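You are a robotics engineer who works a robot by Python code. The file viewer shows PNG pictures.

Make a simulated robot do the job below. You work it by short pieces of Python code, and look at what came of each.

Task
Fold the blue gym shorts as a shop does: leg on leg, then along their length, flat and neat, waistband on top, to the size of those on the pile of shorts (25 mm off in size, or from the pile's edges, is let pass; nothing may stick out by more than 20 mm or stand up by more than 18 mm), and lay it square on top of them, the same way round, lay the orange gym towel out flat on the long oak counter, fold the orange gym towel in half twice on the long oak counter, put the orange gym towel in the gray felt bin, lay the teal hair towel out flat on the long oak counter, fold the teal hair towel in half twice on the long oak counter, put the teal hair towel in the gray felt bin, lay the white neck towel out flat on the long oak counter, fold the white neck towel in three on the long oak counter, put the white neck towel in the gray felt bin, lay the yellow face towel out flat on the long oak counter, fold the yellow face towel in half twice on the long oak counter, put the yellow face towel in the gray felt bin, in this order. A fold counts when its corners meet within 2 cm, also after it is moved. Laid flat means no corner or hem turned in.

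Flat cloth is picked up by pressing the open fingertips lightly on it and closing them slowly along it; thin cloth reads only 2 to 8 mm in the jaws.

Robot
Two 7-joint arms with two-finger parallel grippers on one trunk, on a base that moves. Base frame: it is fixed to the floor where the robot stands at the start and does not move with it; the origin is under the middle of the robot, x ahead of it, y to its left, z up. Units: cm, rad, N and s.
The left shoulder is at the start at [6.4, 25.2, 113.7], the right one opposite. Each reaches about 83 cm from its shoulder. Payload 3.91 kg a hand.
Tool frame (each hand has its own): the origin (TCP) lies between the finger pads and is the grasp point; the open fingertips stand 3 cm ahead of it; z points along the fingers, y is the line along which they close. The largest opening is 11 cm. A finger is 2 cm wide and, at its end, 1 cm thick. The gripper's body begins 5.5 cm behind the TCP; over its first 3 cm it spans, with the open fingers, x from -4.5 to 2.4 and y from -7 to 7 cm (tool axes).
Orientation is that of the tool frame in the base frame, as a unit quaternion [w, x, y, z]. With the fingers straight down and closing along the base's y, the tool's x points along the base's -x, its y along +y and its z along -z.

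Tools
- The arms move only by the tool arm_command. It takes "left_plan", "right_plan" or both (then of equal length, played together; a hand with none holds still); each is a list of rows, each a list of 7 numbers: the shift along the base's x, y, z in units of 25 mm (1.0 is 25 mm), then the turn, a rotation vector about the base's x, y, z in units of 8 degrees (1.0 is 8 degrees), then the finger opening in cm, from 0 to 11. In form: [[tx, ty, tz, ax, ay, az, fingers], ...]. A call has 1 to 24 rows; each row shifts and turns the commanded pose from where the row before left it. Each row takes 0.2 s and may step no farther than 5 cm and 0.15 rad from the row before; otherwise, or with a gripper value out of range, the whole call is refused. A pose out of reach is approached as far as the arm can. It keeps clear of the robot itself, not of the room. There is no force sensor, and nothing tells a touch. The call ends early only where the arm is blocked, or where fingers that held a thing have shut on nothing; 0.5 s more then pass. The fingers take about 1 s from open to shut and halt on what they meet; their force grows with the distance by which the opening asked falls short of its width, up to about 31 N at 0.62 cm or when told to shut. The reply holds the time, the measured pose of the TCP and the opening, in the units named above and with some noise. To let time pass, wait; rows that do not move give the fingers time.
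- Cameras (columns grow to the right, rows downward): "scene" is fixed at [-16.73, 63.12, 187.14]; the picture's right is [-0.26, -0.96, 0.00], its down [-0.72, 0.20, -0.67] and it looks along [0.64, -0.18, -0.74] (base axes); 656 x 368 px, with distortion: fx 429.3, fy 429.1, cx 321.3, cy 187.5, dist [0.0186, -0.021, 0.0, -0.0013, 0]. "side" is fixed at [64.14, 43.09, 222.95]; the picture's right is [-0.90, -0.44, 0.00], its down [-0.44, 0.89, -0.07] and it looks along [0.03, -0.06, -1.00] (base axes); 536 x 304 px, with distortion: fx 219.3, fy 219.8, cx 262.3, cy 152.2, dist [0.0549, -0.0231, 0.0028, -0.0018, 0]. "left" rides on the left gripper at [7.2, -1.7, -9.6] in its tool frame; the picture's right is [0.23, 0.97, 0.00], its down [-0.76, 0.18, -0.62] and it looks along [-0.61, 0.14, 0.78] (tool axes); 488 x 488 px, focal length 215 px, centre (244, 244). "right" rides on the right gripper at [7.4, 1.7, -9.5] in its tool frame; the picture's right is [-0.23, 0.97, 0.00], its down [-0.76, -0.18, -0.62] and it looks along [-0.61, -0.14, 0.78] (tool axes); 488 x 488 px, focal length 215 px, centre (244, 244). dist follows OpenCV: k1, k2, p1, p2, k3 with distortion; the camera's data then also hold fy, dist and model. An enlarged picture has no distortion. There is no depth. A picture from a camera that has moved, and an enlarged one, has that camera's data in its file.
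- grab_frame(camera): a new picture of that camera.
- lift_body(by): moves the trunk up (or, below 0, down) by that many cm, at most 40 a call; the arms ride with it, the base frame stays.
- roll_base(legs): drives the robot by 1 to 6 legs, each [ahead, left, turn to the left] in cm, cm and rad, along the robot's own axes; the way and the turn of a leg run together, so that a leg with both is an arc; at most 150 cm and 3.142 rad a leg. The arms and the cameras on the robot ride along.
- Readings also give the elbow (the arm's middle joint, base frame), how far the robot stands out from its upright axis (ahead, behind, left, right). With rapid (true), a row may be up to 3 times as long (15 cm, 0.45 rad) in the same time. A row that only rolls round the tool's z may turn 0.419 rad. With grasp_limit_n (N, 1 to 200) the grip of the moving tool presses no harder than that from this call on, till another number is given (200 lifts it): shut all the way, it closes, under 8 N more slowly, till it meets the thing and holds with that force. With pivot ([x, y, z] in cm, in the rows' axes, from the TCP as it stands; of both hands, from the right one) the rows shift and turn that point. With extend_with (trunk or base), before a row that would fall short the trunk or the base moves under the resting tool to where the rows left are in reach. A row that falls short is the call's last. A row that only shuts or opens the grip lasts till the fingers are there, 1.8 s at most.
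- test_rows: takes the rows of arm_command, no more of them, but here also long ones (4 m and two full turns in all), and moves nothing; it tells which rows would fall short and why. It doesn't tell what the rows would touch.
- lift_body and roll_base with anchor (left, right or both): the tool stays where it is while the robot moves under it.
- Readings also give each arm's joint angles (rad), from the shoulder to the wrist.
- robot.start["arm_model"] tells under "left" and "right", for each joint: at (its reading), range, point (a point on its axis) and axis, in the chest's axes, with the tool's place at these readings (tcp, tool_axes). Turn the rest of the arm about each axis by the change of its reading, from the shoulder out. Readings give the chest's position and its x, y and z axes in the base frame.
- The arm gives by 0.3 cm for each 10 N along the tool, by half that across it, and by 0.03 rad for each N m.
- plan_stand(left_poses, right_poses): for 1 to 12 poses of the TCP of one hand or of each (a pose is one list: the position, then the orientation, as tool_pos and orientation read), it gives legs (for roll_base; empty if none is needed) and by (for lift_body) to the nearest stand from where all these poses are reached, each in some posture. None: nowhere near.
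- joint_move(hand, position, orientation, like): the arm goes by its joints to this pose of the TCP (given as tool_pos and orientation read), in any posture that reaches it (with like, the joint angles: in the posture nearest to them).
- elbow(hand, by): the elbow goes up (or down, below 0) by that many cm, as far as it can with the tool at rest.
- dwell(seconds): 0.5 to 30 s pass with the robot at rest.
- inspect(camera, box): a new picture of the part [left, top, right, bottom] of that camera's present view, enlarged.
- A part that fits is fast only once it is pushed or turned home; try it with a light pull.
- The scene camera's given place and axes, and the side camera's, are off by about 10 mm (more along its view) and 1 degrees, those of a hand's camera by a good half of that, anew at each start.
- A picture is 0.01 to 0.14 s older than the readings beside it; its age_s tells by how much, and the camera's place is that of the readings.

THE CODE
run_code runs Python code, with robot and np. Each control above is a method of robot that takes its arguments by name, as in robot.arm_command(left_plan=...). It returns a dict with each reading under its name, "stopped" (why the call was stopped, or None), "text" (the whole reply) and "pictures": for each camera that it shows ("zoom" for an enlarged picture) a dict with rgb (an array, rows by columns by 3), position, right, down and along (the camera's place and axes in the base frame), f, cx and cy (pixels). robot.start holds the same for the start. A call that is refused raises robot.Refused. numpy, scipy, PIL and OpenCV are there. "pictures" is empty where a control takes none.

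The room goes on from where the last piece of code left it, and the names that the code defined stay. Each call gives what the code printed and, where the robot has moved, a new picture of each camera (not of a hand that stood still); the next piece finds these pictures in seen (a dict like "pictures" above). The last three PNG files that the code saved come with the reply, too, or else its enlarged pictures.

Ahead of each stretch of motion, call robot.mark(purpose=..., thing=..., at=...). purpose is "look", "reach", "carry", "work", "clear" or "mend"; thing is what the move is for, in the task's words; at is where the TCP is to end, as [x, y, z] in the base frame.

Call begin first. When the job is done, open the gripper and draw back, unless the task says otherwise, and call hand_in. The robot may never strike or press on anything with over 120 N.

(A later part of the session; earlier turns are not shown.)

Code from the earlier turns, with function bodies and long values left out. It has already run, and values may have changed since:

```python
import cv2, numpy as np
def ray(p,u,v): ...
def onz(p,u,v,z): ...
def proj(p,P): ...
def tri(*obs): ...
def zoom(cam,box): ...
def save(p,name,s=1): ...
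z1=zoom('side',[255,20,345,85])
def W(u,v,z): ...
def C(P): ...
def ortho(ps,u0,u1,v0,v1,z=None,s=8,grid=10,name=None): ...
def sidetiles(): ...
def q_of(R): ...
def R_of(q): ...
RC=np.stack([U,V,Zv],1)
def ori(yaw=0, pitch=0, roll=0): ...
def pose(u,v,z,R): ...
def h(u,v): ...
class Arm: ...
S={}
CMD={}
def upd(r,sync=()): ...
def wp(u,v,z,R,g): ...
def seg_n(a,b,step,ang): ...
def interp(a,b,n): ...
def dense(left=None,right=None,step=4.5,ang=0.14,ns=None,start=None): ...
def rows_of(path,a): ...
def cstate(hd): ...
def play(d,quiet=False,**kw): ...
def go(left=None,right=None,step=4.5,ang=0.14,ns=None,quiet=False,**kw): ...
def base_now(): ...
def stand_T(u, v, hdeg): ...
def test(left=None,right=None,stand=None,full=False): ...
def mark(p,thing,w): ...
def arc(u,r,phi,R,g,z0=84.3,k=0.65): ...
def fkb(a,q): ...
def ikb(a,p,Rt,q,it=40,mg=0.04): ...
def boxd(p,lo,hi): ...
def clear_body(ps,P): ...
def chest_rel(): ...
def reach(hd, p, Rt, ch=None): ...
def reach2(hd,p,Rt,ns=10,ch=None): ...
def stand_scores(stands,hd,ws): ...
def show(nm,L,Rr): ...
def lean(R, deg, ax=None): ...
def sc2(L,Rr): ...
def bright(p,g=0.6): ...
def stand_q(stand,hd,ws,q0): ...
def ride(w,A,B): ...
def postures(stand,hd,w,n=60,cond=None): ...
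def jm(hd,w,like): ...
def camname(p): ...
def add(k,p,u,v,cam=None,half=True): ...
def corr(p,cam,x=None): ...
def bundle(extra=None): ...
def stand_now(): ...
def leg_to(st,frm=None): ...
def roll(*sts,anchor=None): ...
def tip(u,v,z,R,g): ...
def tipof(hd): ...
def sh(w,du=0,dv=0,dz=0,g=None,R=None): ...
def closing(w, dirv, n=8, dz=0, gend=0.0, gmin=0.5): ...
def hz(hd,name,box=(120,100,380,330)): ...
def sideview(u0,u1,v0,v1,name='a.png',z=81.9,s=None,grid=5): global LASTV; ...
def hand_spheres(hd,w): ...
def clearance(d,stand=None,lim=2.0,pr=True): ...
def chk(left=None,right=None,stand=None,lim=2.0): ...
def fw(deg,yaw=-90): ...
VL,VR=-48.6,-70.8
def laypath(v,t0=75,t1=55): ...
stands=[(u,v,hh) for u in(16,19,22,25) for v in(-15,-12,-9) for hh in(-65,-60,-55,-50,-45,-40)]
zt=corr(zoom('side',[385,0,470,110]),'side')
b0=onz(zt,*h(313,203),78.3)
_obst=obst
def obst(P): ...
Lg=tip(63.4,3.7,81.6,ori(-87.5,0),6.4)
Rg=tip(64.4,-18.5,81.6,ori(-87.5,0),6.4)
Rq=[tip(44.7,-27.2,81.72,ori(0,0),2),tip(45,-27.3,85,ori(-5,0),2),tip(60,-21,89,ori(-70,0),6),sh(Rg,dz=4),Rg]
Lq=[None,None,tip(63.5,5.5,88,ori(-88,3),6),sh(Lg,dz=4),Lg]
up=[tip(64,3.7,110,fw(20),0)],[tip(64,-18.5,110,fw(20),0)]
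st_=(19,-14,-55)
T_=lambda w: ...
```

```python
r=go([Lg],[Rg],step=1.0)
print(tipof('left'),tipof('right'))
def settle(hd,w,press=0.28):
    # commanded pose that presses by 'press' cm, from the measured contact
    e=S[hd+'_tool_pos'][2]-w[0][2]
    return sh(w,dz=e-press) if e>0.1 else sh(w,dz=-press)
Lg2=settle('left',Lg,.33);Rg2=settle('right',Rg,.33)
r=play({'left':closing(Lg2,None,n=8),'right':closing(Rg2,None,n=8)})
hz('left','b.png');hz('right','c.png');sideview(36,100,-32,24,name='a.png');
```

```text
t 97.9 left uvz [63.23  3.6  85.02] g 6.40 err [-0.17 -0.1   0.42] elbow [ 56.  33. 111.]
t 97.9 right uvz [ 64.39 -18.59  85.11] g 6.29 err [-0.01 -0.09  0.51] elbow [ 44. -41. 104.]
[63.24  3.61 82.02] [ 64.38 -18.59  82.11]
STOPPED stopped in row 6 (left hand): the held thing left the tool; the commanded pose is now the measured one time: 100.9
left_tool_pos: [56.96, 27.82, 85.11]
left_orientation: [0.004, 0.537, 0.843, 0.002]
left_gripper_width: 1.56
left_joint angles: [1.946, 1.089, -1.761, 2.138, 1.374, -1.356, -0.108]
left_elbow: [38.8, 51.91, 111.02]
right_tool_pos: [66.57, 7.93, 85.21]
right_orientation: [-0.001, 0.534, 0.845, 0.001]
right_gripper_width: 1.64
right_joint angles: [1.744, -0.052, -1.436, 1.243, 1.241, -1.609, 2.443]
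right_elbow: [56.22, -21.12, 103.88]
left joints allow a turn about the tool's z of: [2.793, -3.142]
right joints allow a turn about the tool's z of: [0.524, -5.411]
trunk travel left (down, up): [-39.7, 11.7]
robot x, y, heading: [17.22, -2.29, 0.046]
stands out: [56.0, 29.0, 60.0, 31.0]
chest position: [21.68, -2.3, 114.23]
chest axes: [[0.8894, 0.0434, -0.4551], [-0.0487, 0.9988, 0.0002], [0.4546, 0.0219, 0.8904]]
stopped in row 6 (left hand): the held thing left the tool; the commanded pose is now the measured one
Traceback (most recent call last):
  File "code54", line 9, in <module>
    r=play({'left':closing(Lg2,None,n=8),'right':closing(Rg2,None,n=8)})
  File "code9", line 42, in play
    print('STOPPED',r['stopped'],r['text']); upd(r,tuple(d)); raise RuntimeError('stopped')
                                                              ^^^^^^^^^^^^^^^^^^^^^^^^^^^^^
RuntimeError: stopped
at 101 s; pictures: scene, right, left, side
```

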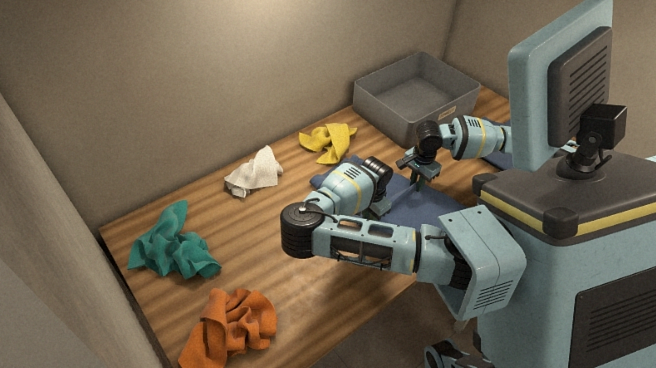

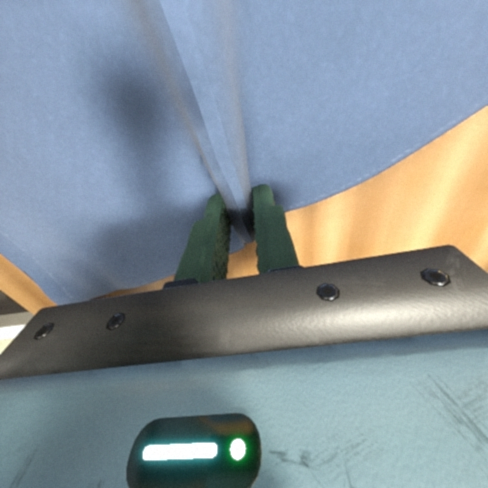

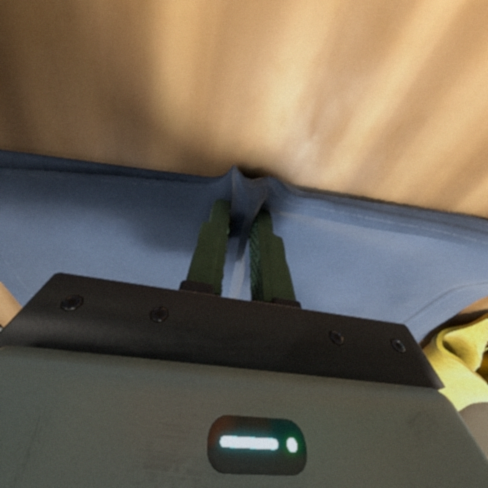

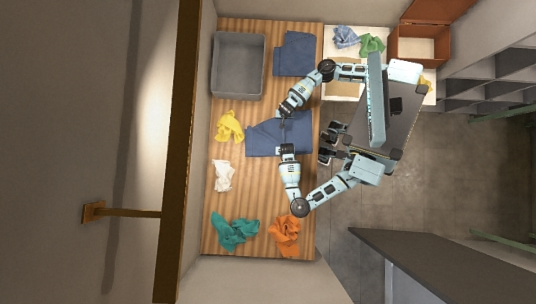

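```python
r=go([sh(CMD['left'],dz=-0.1,g=0)],[sh(CMD['right'],dz=-0.1,g=0)])
hz('left','b.png');hz('right','c.png');sideview(36,100,-32,24,name='a.png');
```

```text
t 101.6 left uvz [63.26  3.54 85.09] g 0.67 err [-0.03 -0.03  0.08] elbow [ 56.  33. 111.]
t 101.6 right uvz [ 64.39 -18.43  85.17] g 0.80 err [-0.05  0.05  0.06] elbow [ 44. -41. 104.]
at 102 s; pictures: scene, right, left, side, b.png, c.png, a.png
```

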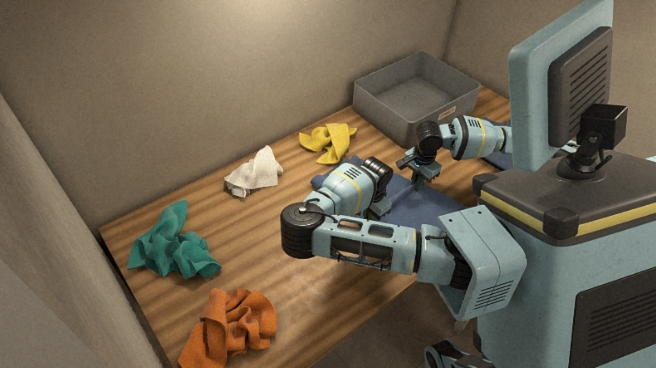

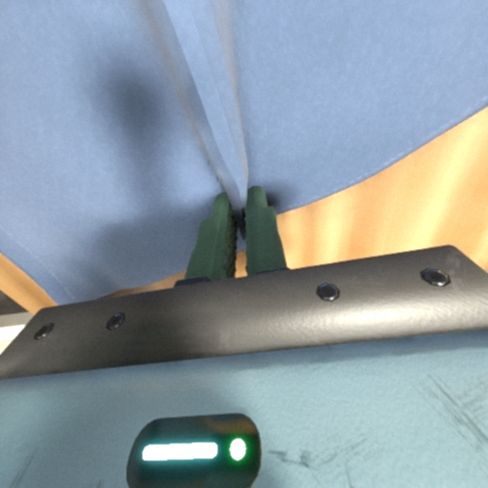

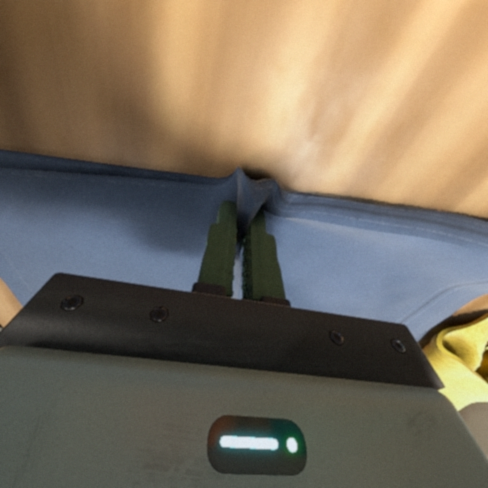

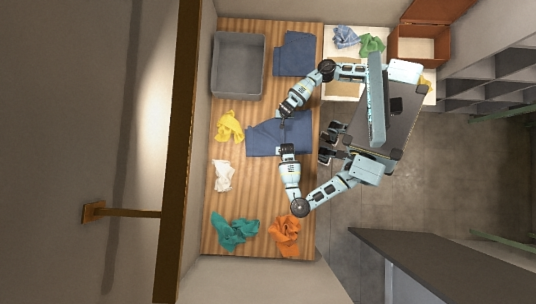

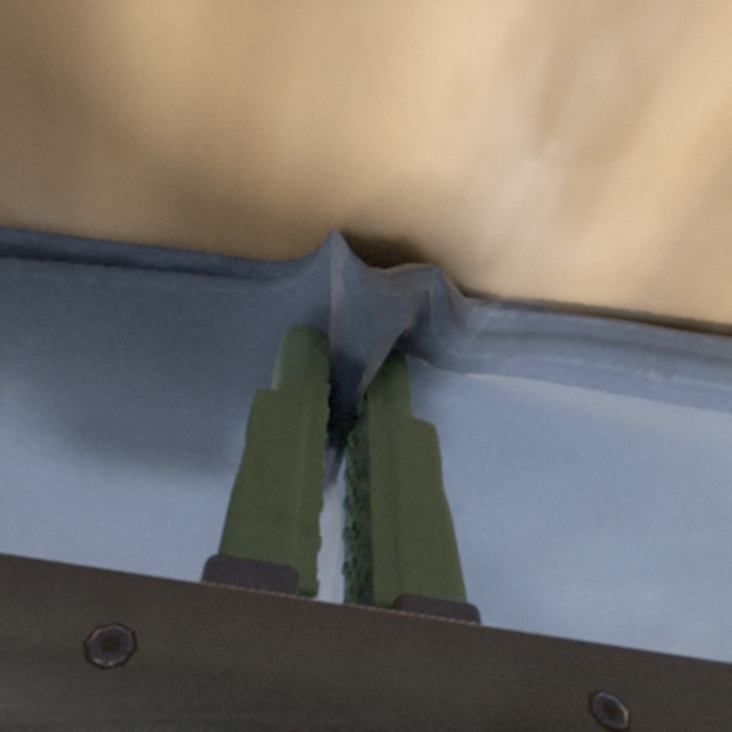

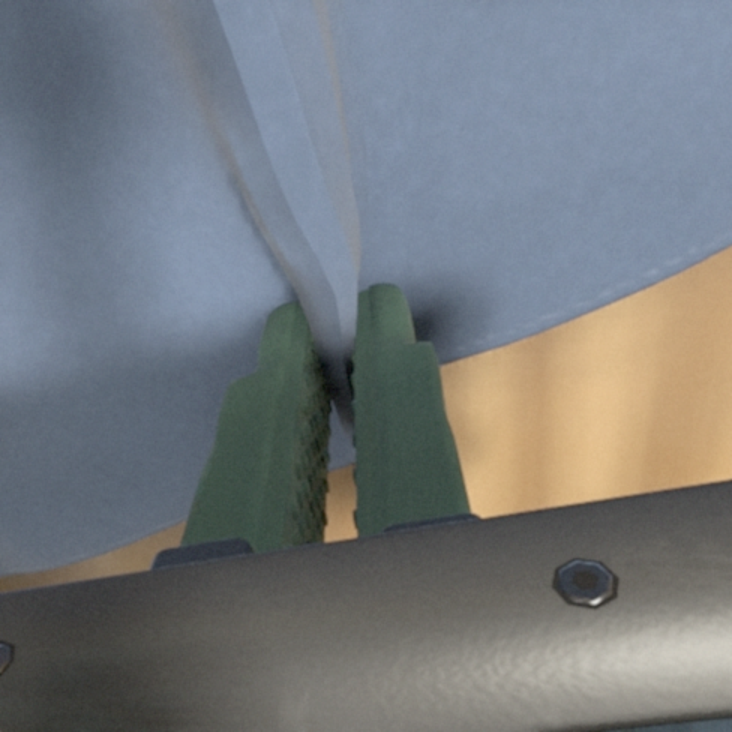

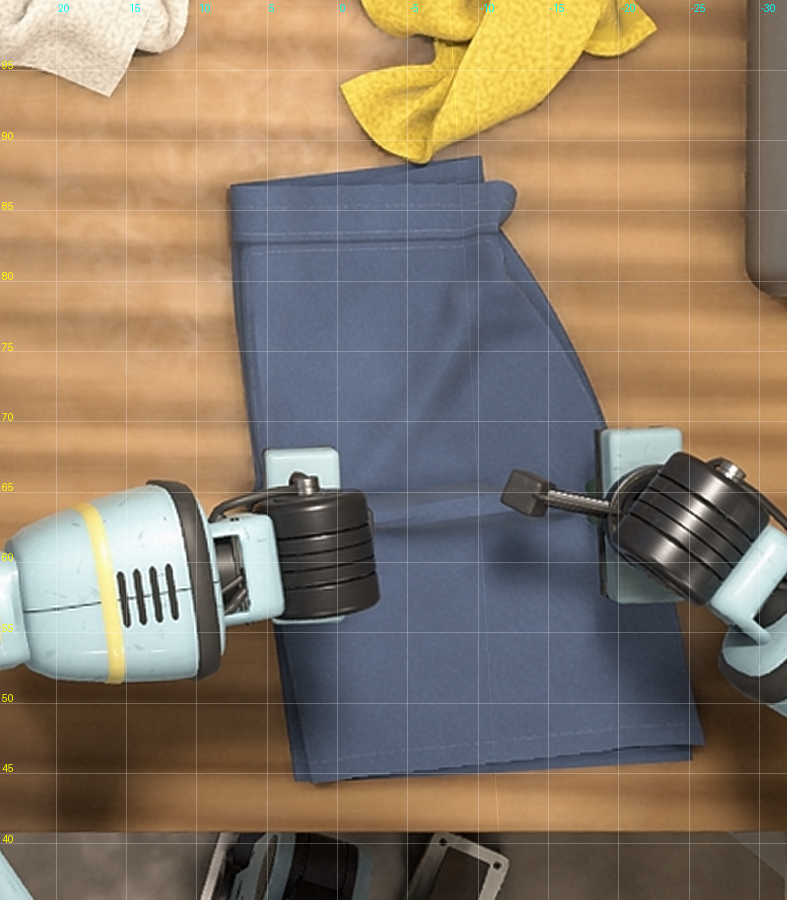

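```python
Lq=[tip(63.4,3.6,88,fw(3,-88),0),tip(64,3.6,110,fw(20),0)];Rq=[tip(64.3,-18.45,88,fw(3,-88),0),tip(64,-18.5,110,fw(20),0)]
mark('carry','blue gym shorts',Rq[-1])
if chk(Lq,Rq): r=go(Lq,Rq,step=[1.5,2.2])
hz('left','b.png',(0,0,488,330));hz('right','c.png',(0,0,488,330));save(bright(zoom('scene',[330,90,490,260]),.7),'a.png',2)
```

```text
t 105.1 left uvz [ 63.15   3.56 112.69] g 0.65 err [ 0.18 -0.04 -0.13] elbow [ 55.  33. 121.]
t 105.1 right uvz [ 63.   -18.52 112.62] g 0.76 err [ 0.02 -0.02 -0.2 ] elbow [ 44. -44. 119.]
at 106 s; pictures: scene, right, left, side, b.png, c.png, a.png
```

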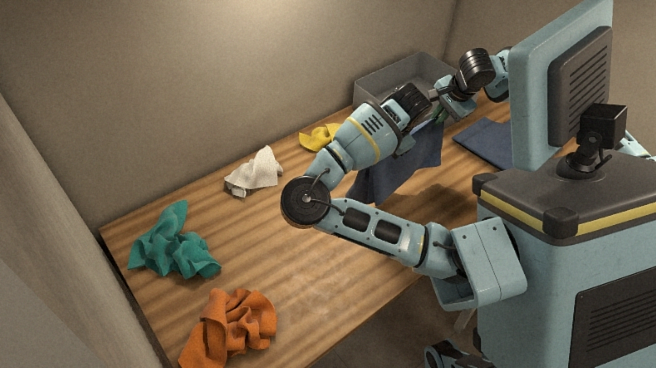

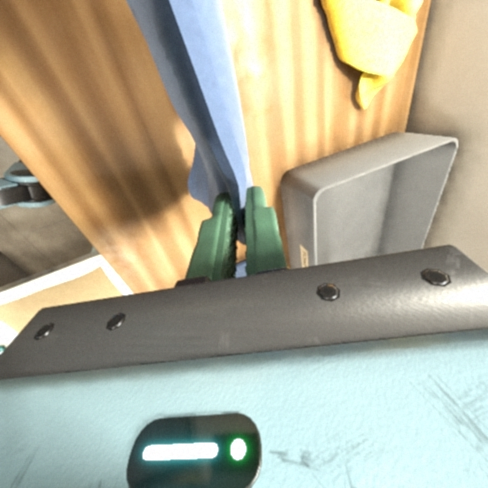

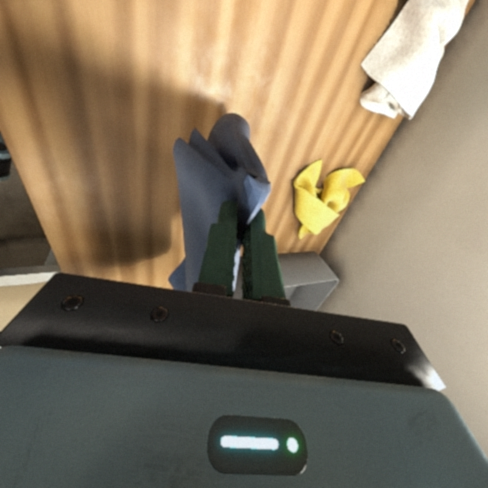

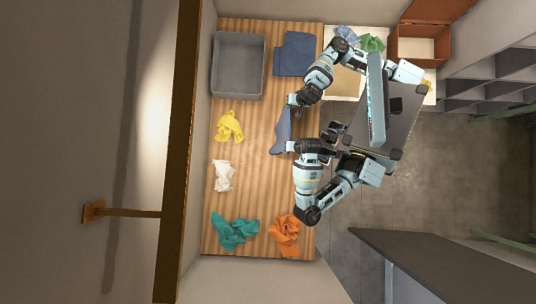

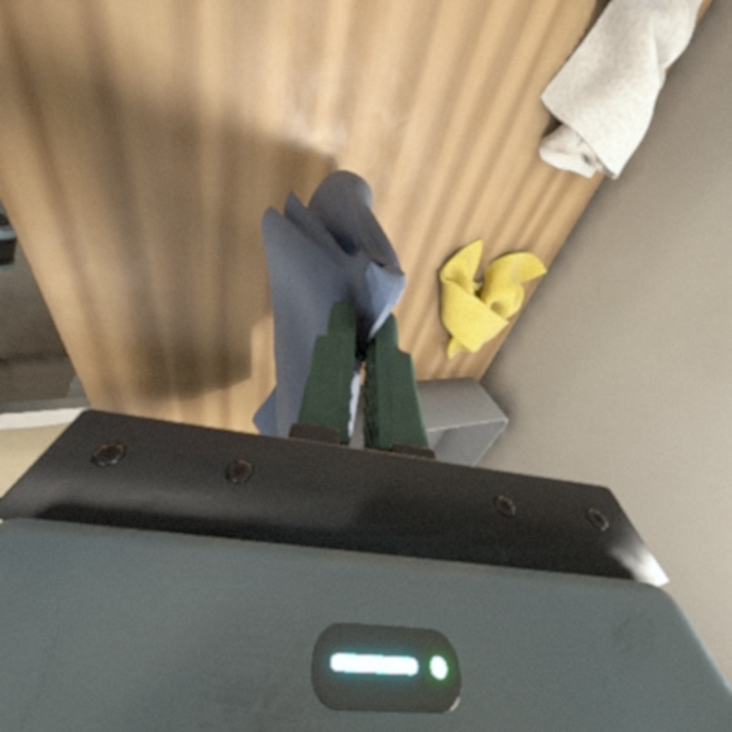

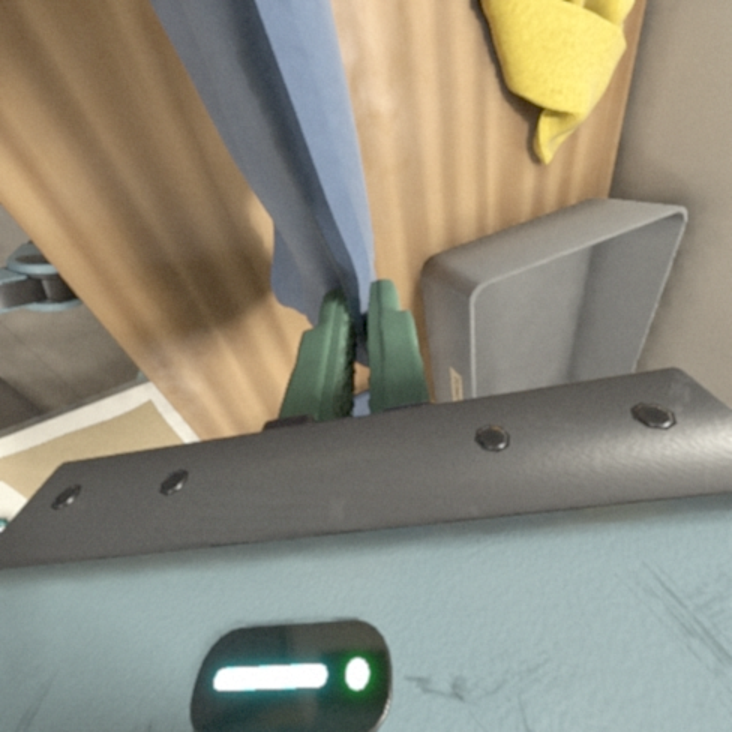

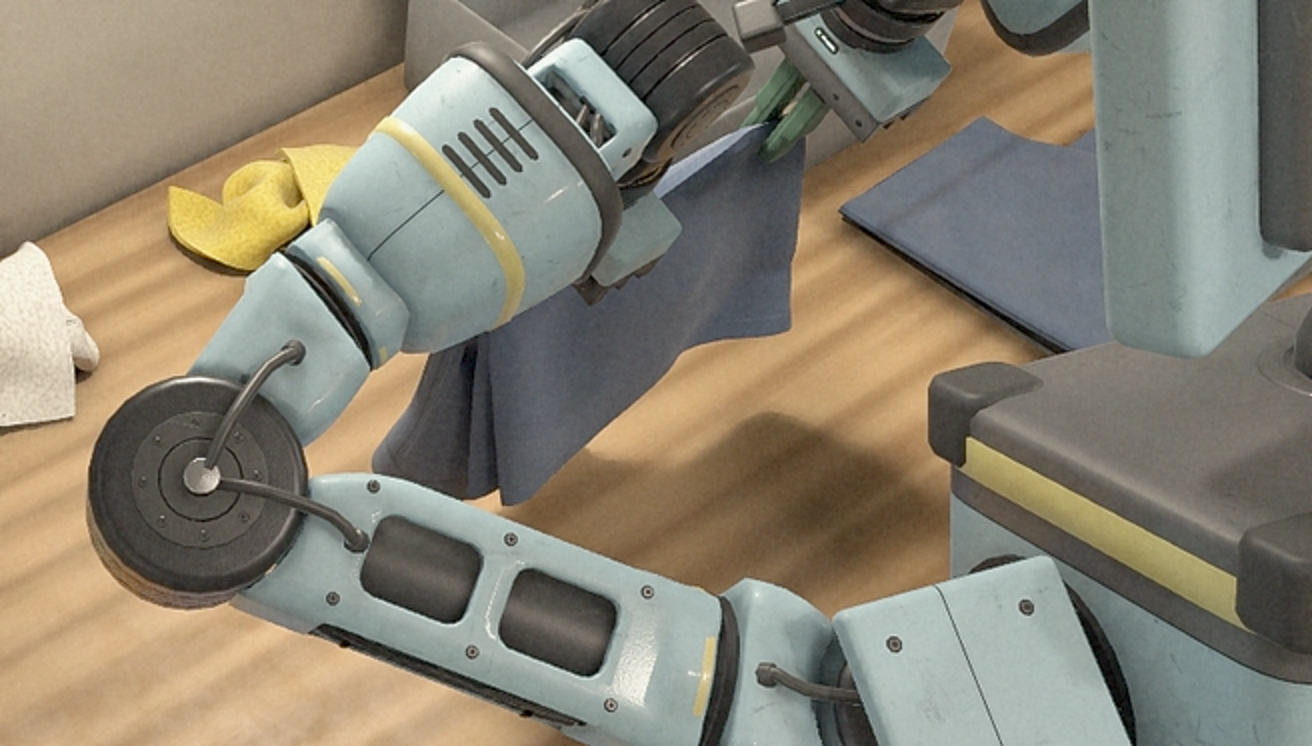

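```python
save(bright(zoom('side',[255,95,315,165]),.7),'c.png',2)
VL,VR=-48.9,-71.0
mark('carry','blue gym shorts',tip(73,-60,109,fw(70),0))
r=roll((19,-14,-55))
Lq=[tip(72.5,VL,110,fw(70),0)];Rq=[tip(72.5,VR,110,fw(70),0)]
if chk(Lq+laypath(VL,70,45)[1:],Rq+laypath(VR,70,45)[1:],lim=4): r=go(Lq,Rq,step=2.5,ang=0.1)
hz('left','b.png',(0,0,488,330));sideview(38,90,-84,-38,z=83.3,name='a.png',s=16,grid=2);
```

```text
t 114.2 stopped in leg 1: the robot was blocked (the scanner: something stands in the base's way); the commanded pose is now the measured one stand (np.float64(17.82), np.float64(-12.16), np.float64(-44.17)) chest [ 21.2 -15.6 114.3]
left uvz [ 67.05 -20.81 112.67] g 0.64 err [0. 0. 0.] elbow [ 71.   9. 121.]
right uvz [ 57.9  -40.85 112.61] g 0.76 err [0. 0. 0.] elbow [ 30. -56. 119.]
REACH left hand would fall short: row 4 (row 4: the arm would meet the robot's body; short by 3.0 cm and 0.0 rad; no clear posture reaches the last pose from here; it does with
CLOSE {('right', 'cloths'): (1.0, 'body', 27)}
at 114 s; pictures: scene, right, left, side, c.png, b.png, a.png
```

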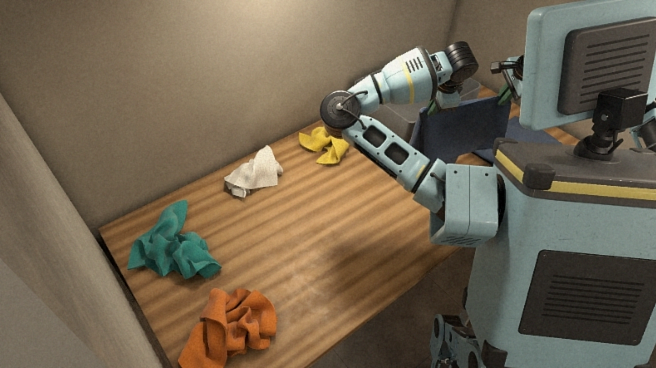

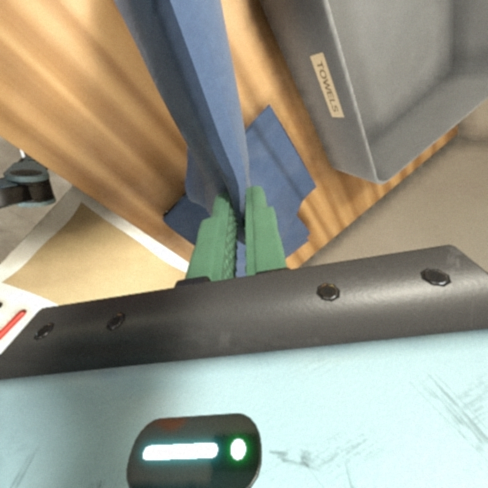

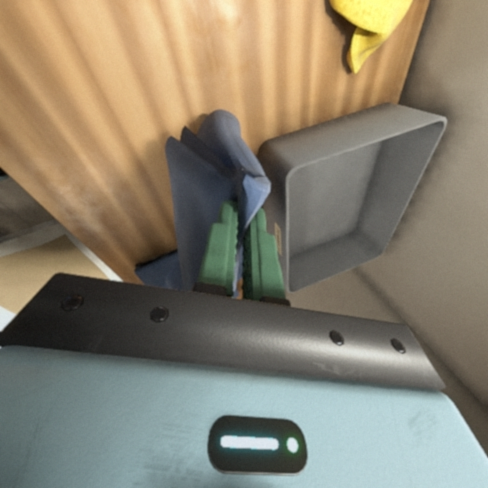

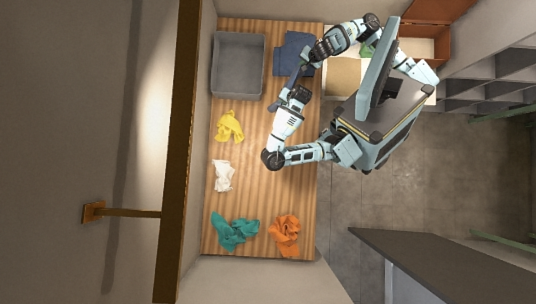

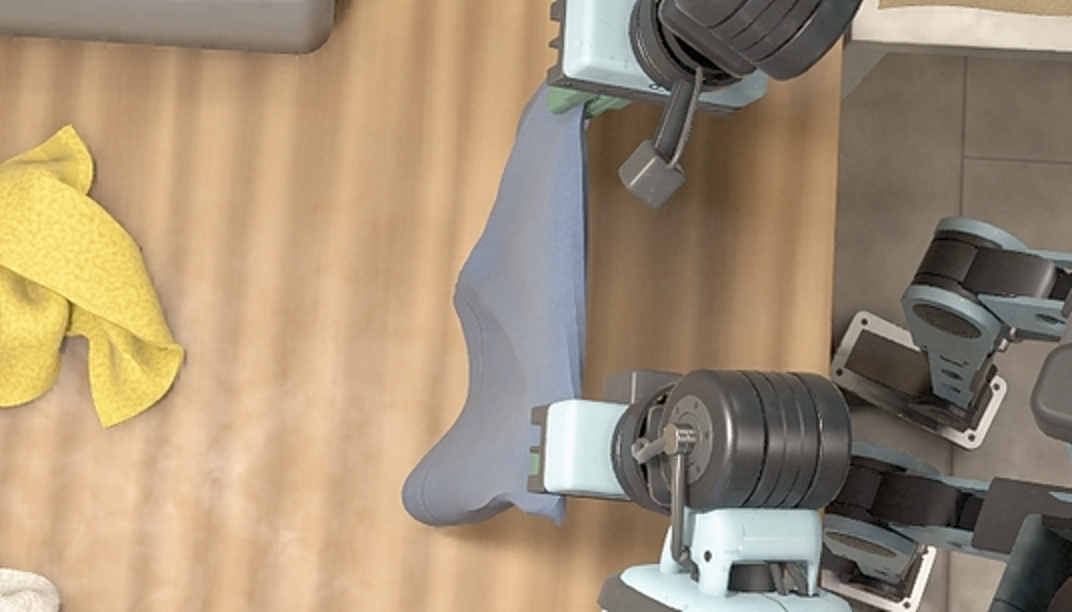

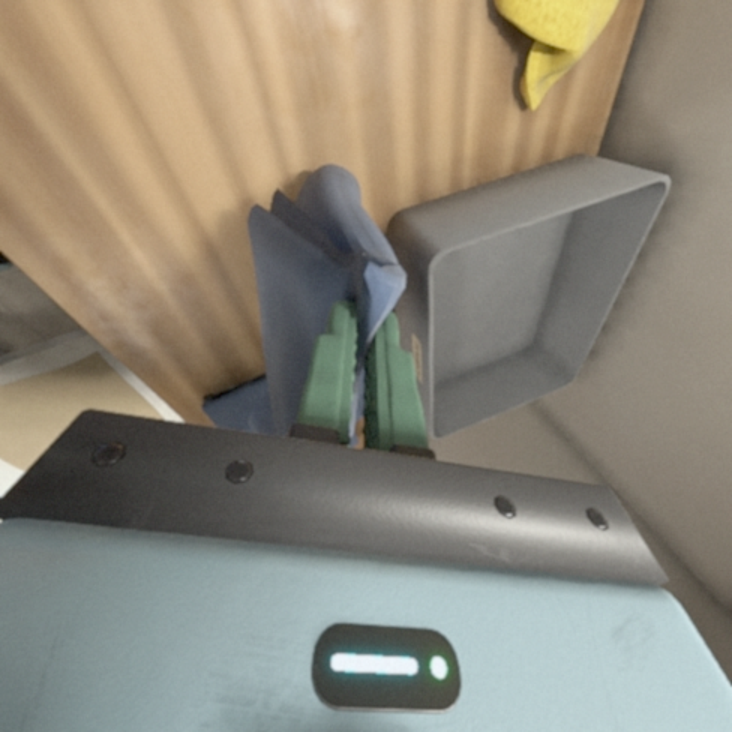

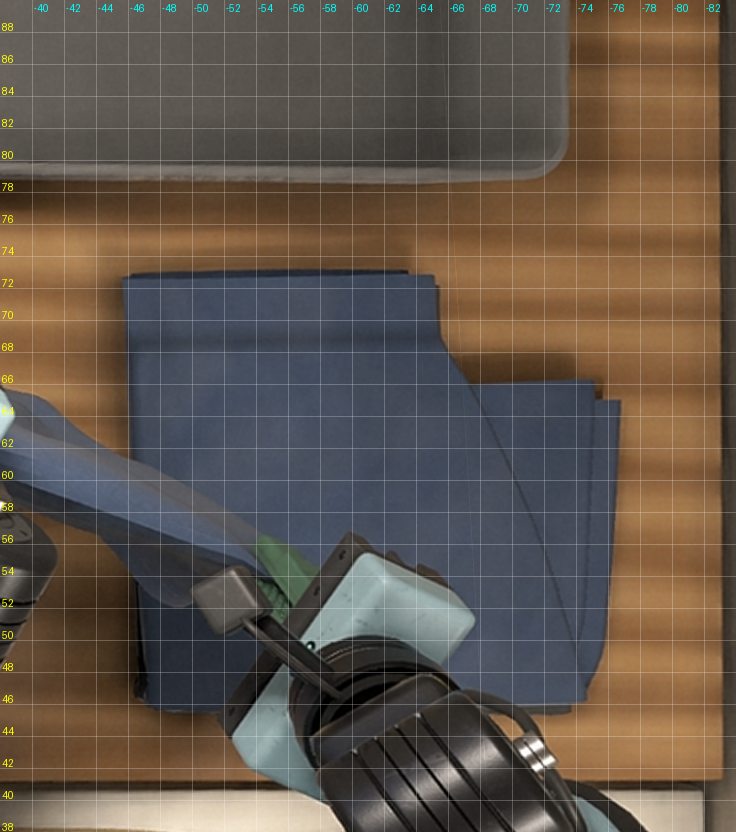

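```python
def lay2(v,t1): return [tip(70.5,v,109.5,fw(68),0),tip(60,v,97,fw((68+t1)/2),0),tip(48.3,v,85,fw(t1),0),tip(45,v,88,fw(t1-8),3),tip(46,v,95,fw(20),3)]
for t1 in(50,45,40,35):
    print(t1,test(lay2(VL,t1),lay2(VR,t1)))
Lq=lay2(VL,45)[:1];Rq=lay2(VR,45)[:1]
if chk(Lq,Rq,lim=4): r=go(Lq,Rq,step=2.5,ang=0.1)
hz('left','b.png',(0,0,488,330));hz('right','c.png',(0,0,488,330));save(bright(zoom('side',[255,15,345,100]),.7),'a.png',2)
```

```text
50 every row is in reach
45 every row is in reach
40 every row is in reach
35 every row is in reach
t 117.4 left uvz [ 67.6  -49.05 110.61] g 0.62 err [-0.11 -0.15 -0.01] elbow [ 60. -21. 127.]
t 117.4 right uvz [ 67.65 -71.04 110.64] g 0.73 err [-0.07 -0.04  0.02] elbow [ 21. -64. 109.]
at 118 s; pictures: scene, right, left, side, b.png, c.png, a.png
```

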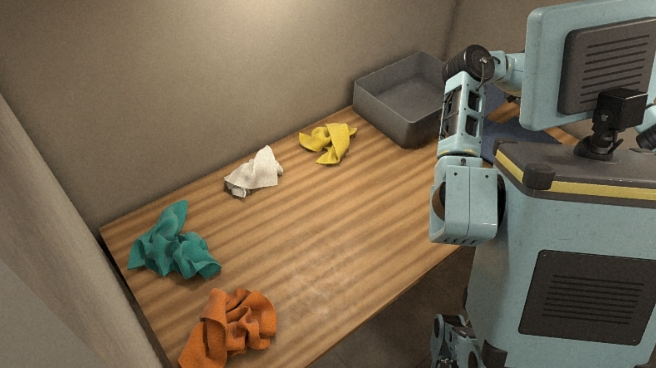

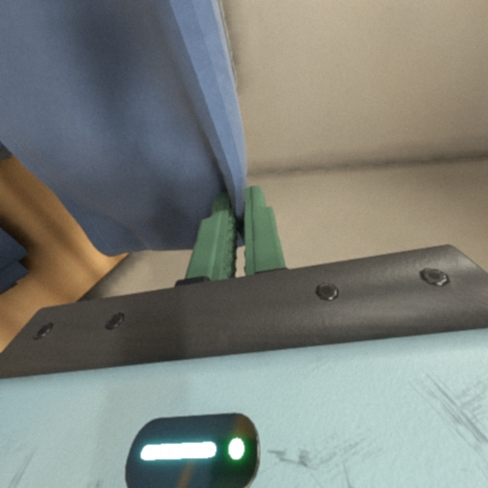

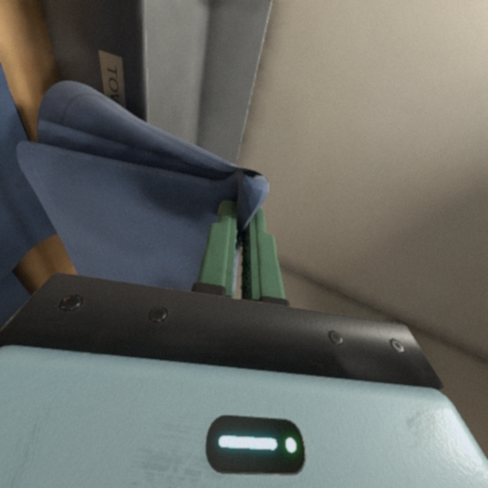

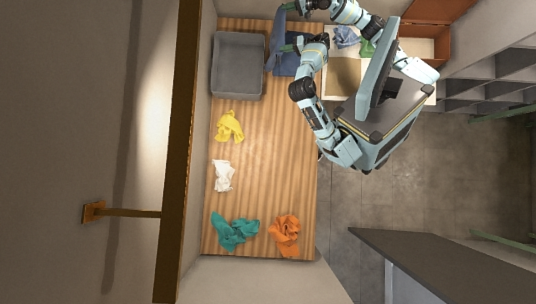

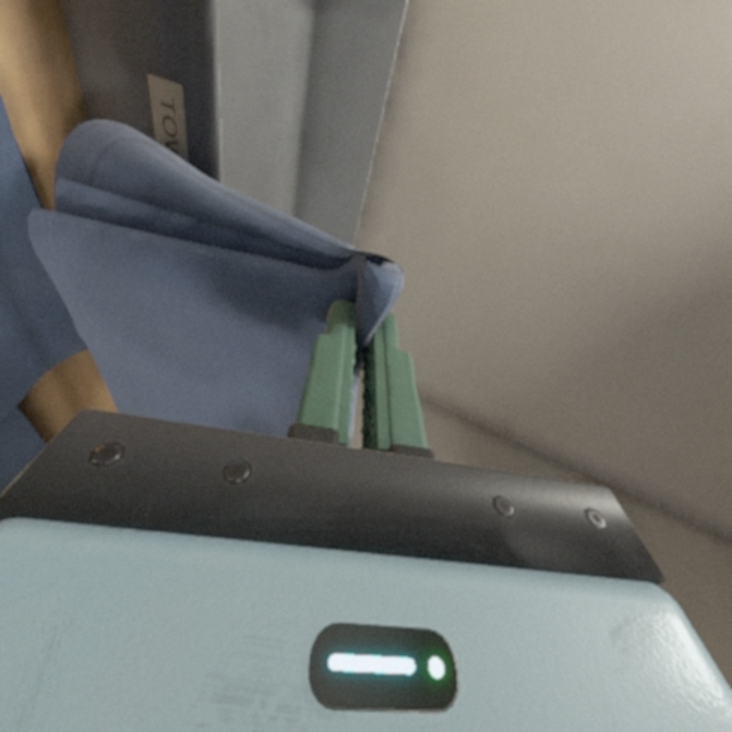

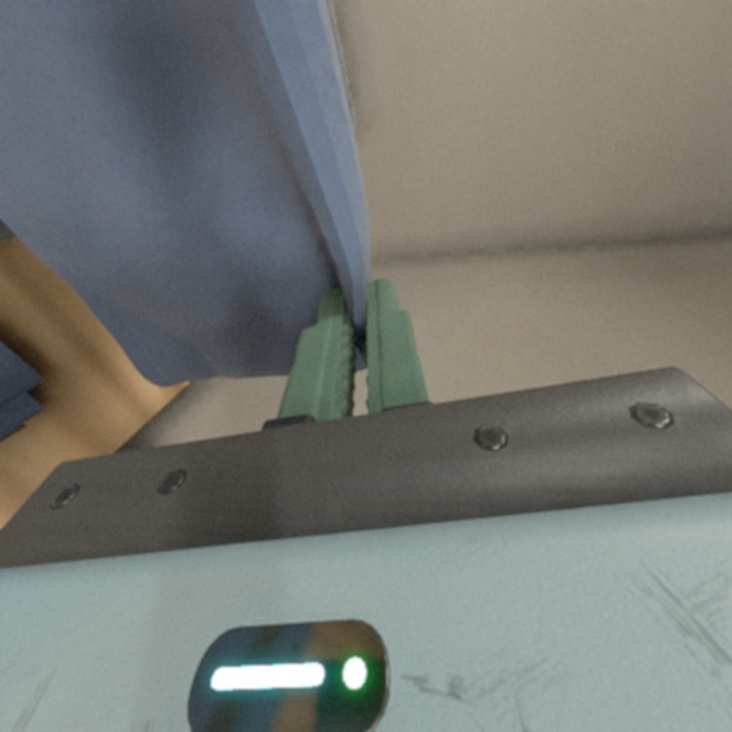

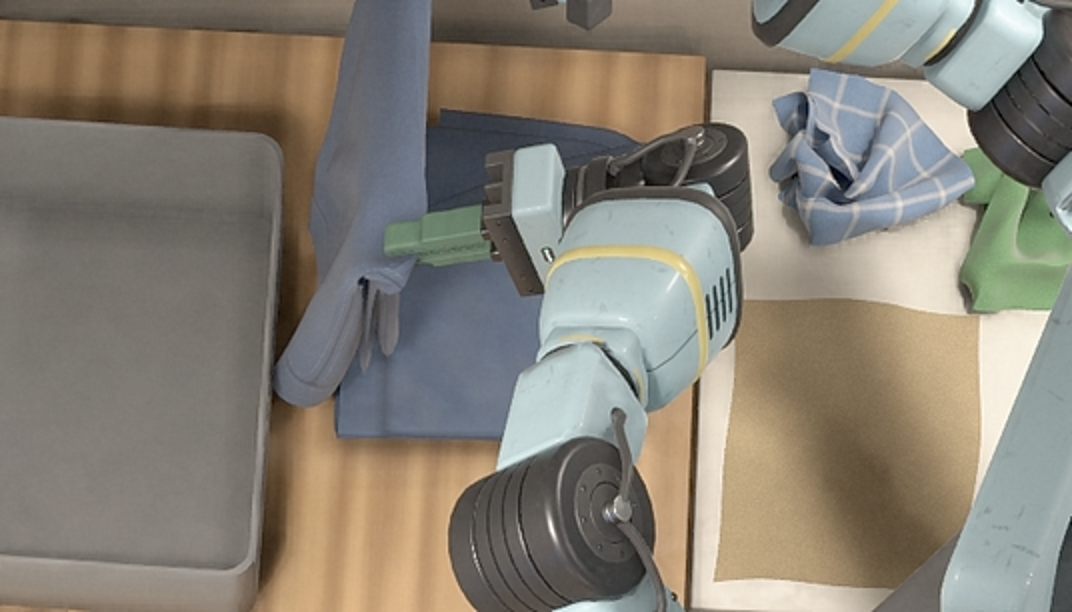

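```python
def lay3(v): return [tip(68,v,102,fw(65),0),tip(52.5,v,88.5,fw(54),0)]
mark('carry','blue gym shorts',tip(48.5,-60,85,fw(50),0))
if chk(lay3(VL),lay3(VR),lim=4): r=go(lay3(VL),lay3(VR),step=1.8,ang=0.1)
hz('left','b.png',(0,0,488,330));hz('right','c.png',(0,0,488,330));sideview(38,84,-84,-38,z=84.5,name='a.png',s=18,grid=2);
```

```text
t 122.2 left uvz [ 49.89 -48.89  90.31] g 0.62 err [-0.18  0.01  0.05] elbow [ 55. -29. 114.]
t 122.2 right uvz [ 50.03 -70.96  90.47] g 0.72 err [-0.04  0.04  0.21] elbow [  4. -66. 101.]
at 122 s; pictures: scene, right, left, side, b.png, c.png, a.png
```

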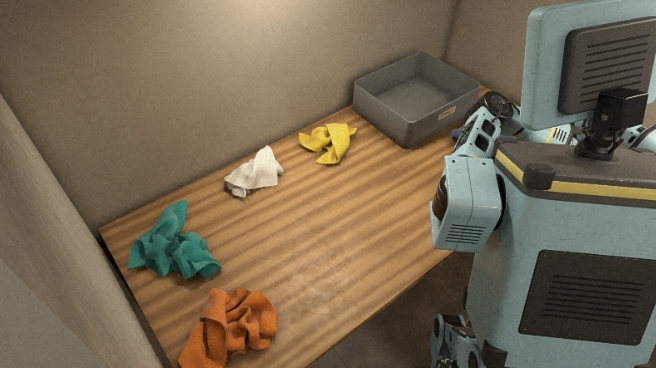

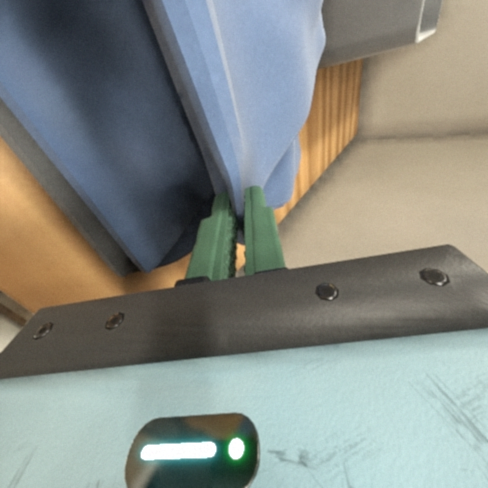

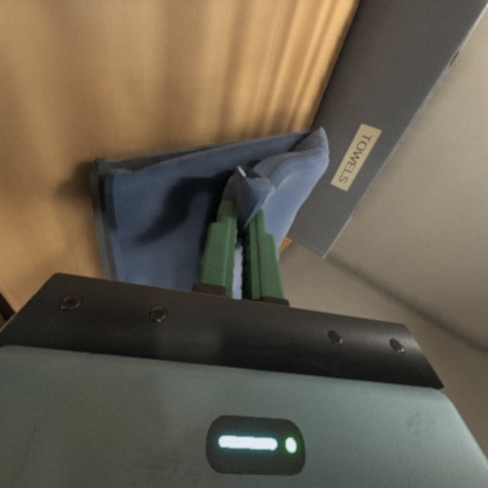

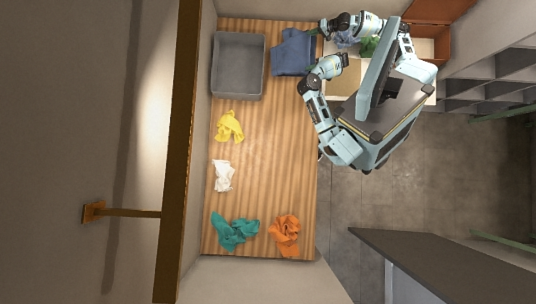

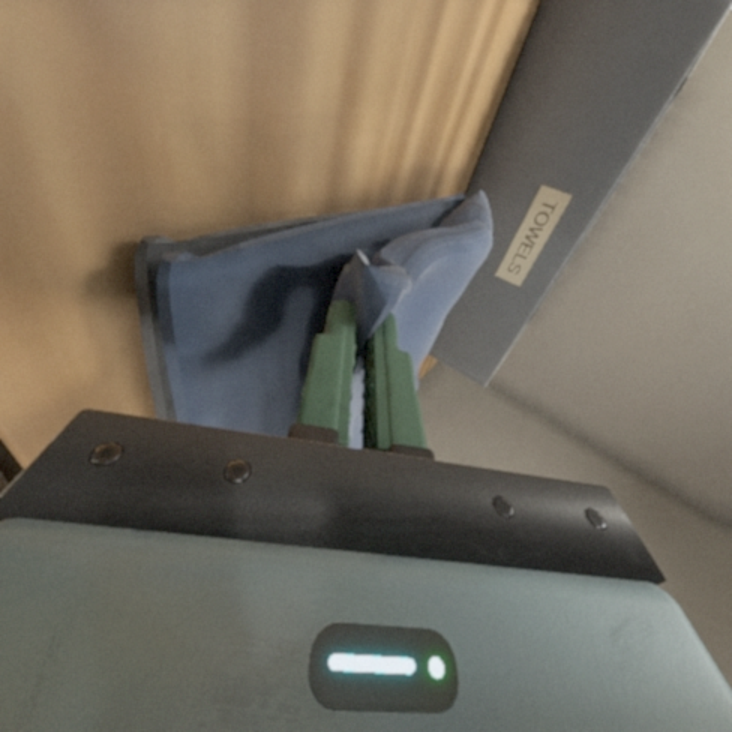

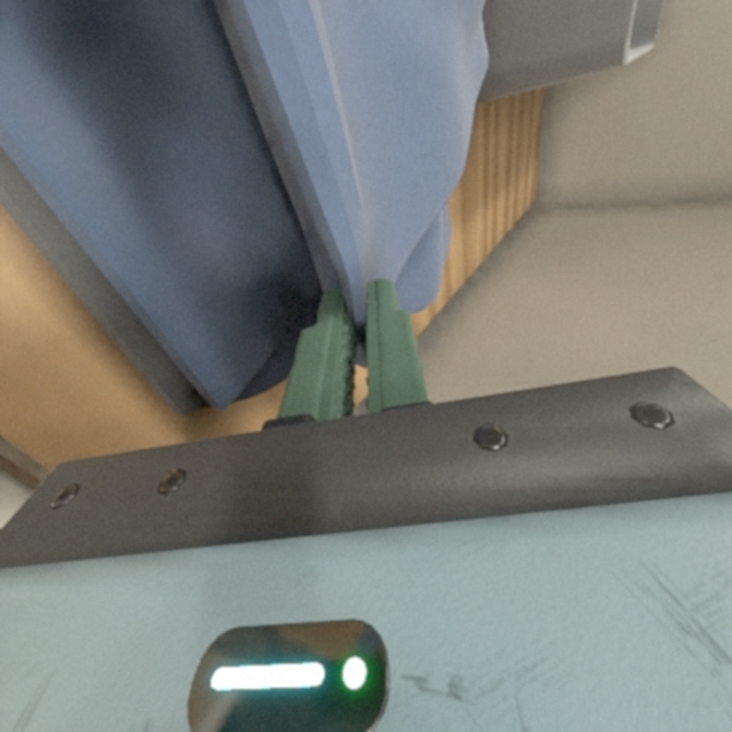

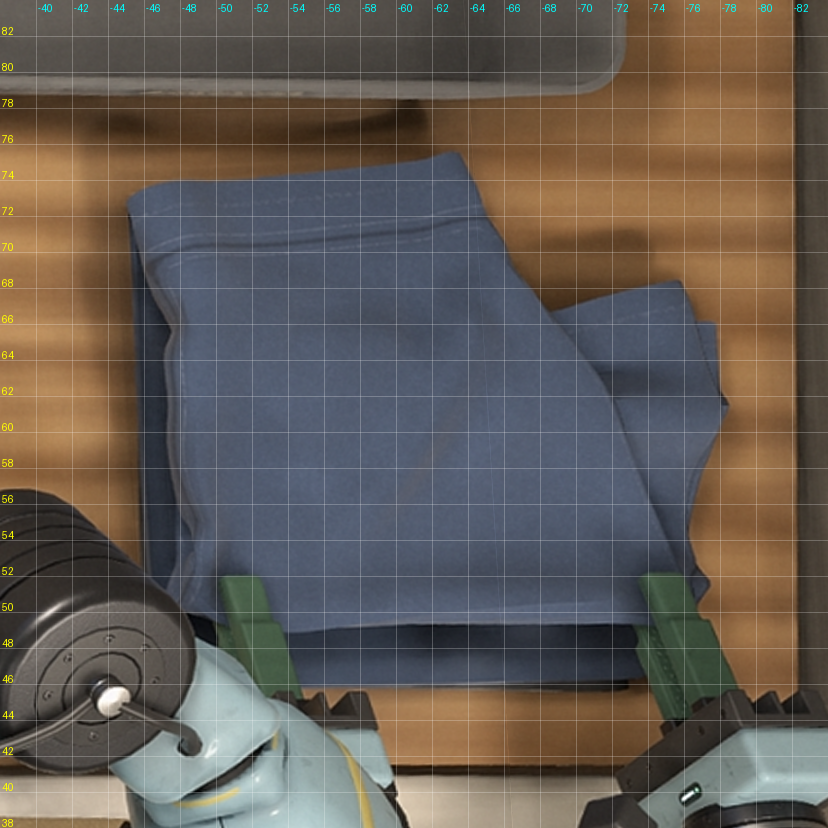

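```python
Lq=[tip(48.9,VL+0.5,85.4,fw(50),0)];Rq=[tip(48.6,VR+0.5,85.4,fw(50),0)]
if chk(Lq,Rq,lim=4): r=go(Lq,Rq,step=1.0,ang=0.1)
hz('left','b.png',(0,0,488,330));hz('right','c.png',(0,0,488,330));sideview(38,84,-84,-38,z=84.3,name='a.png',s=18,grid=2);
```

```text
CLOSE {('right', 'cloths'): (0.7, 'body', 1)}
t 123.9 left uvz [ 46.86 -48.4   87.7 ] g 0.66 err [ 0.26 -0.    0.37] elbow [ 54. -29. 110.]
t 123.9 right uvz [ 46.3  -70.5   87.54] g 0.78 err [-0.    0.    0.21] elbow [  1. -66. 101.]
at 124 s; pictures: scene, right, left, side, b.png, c.png, a.png
```

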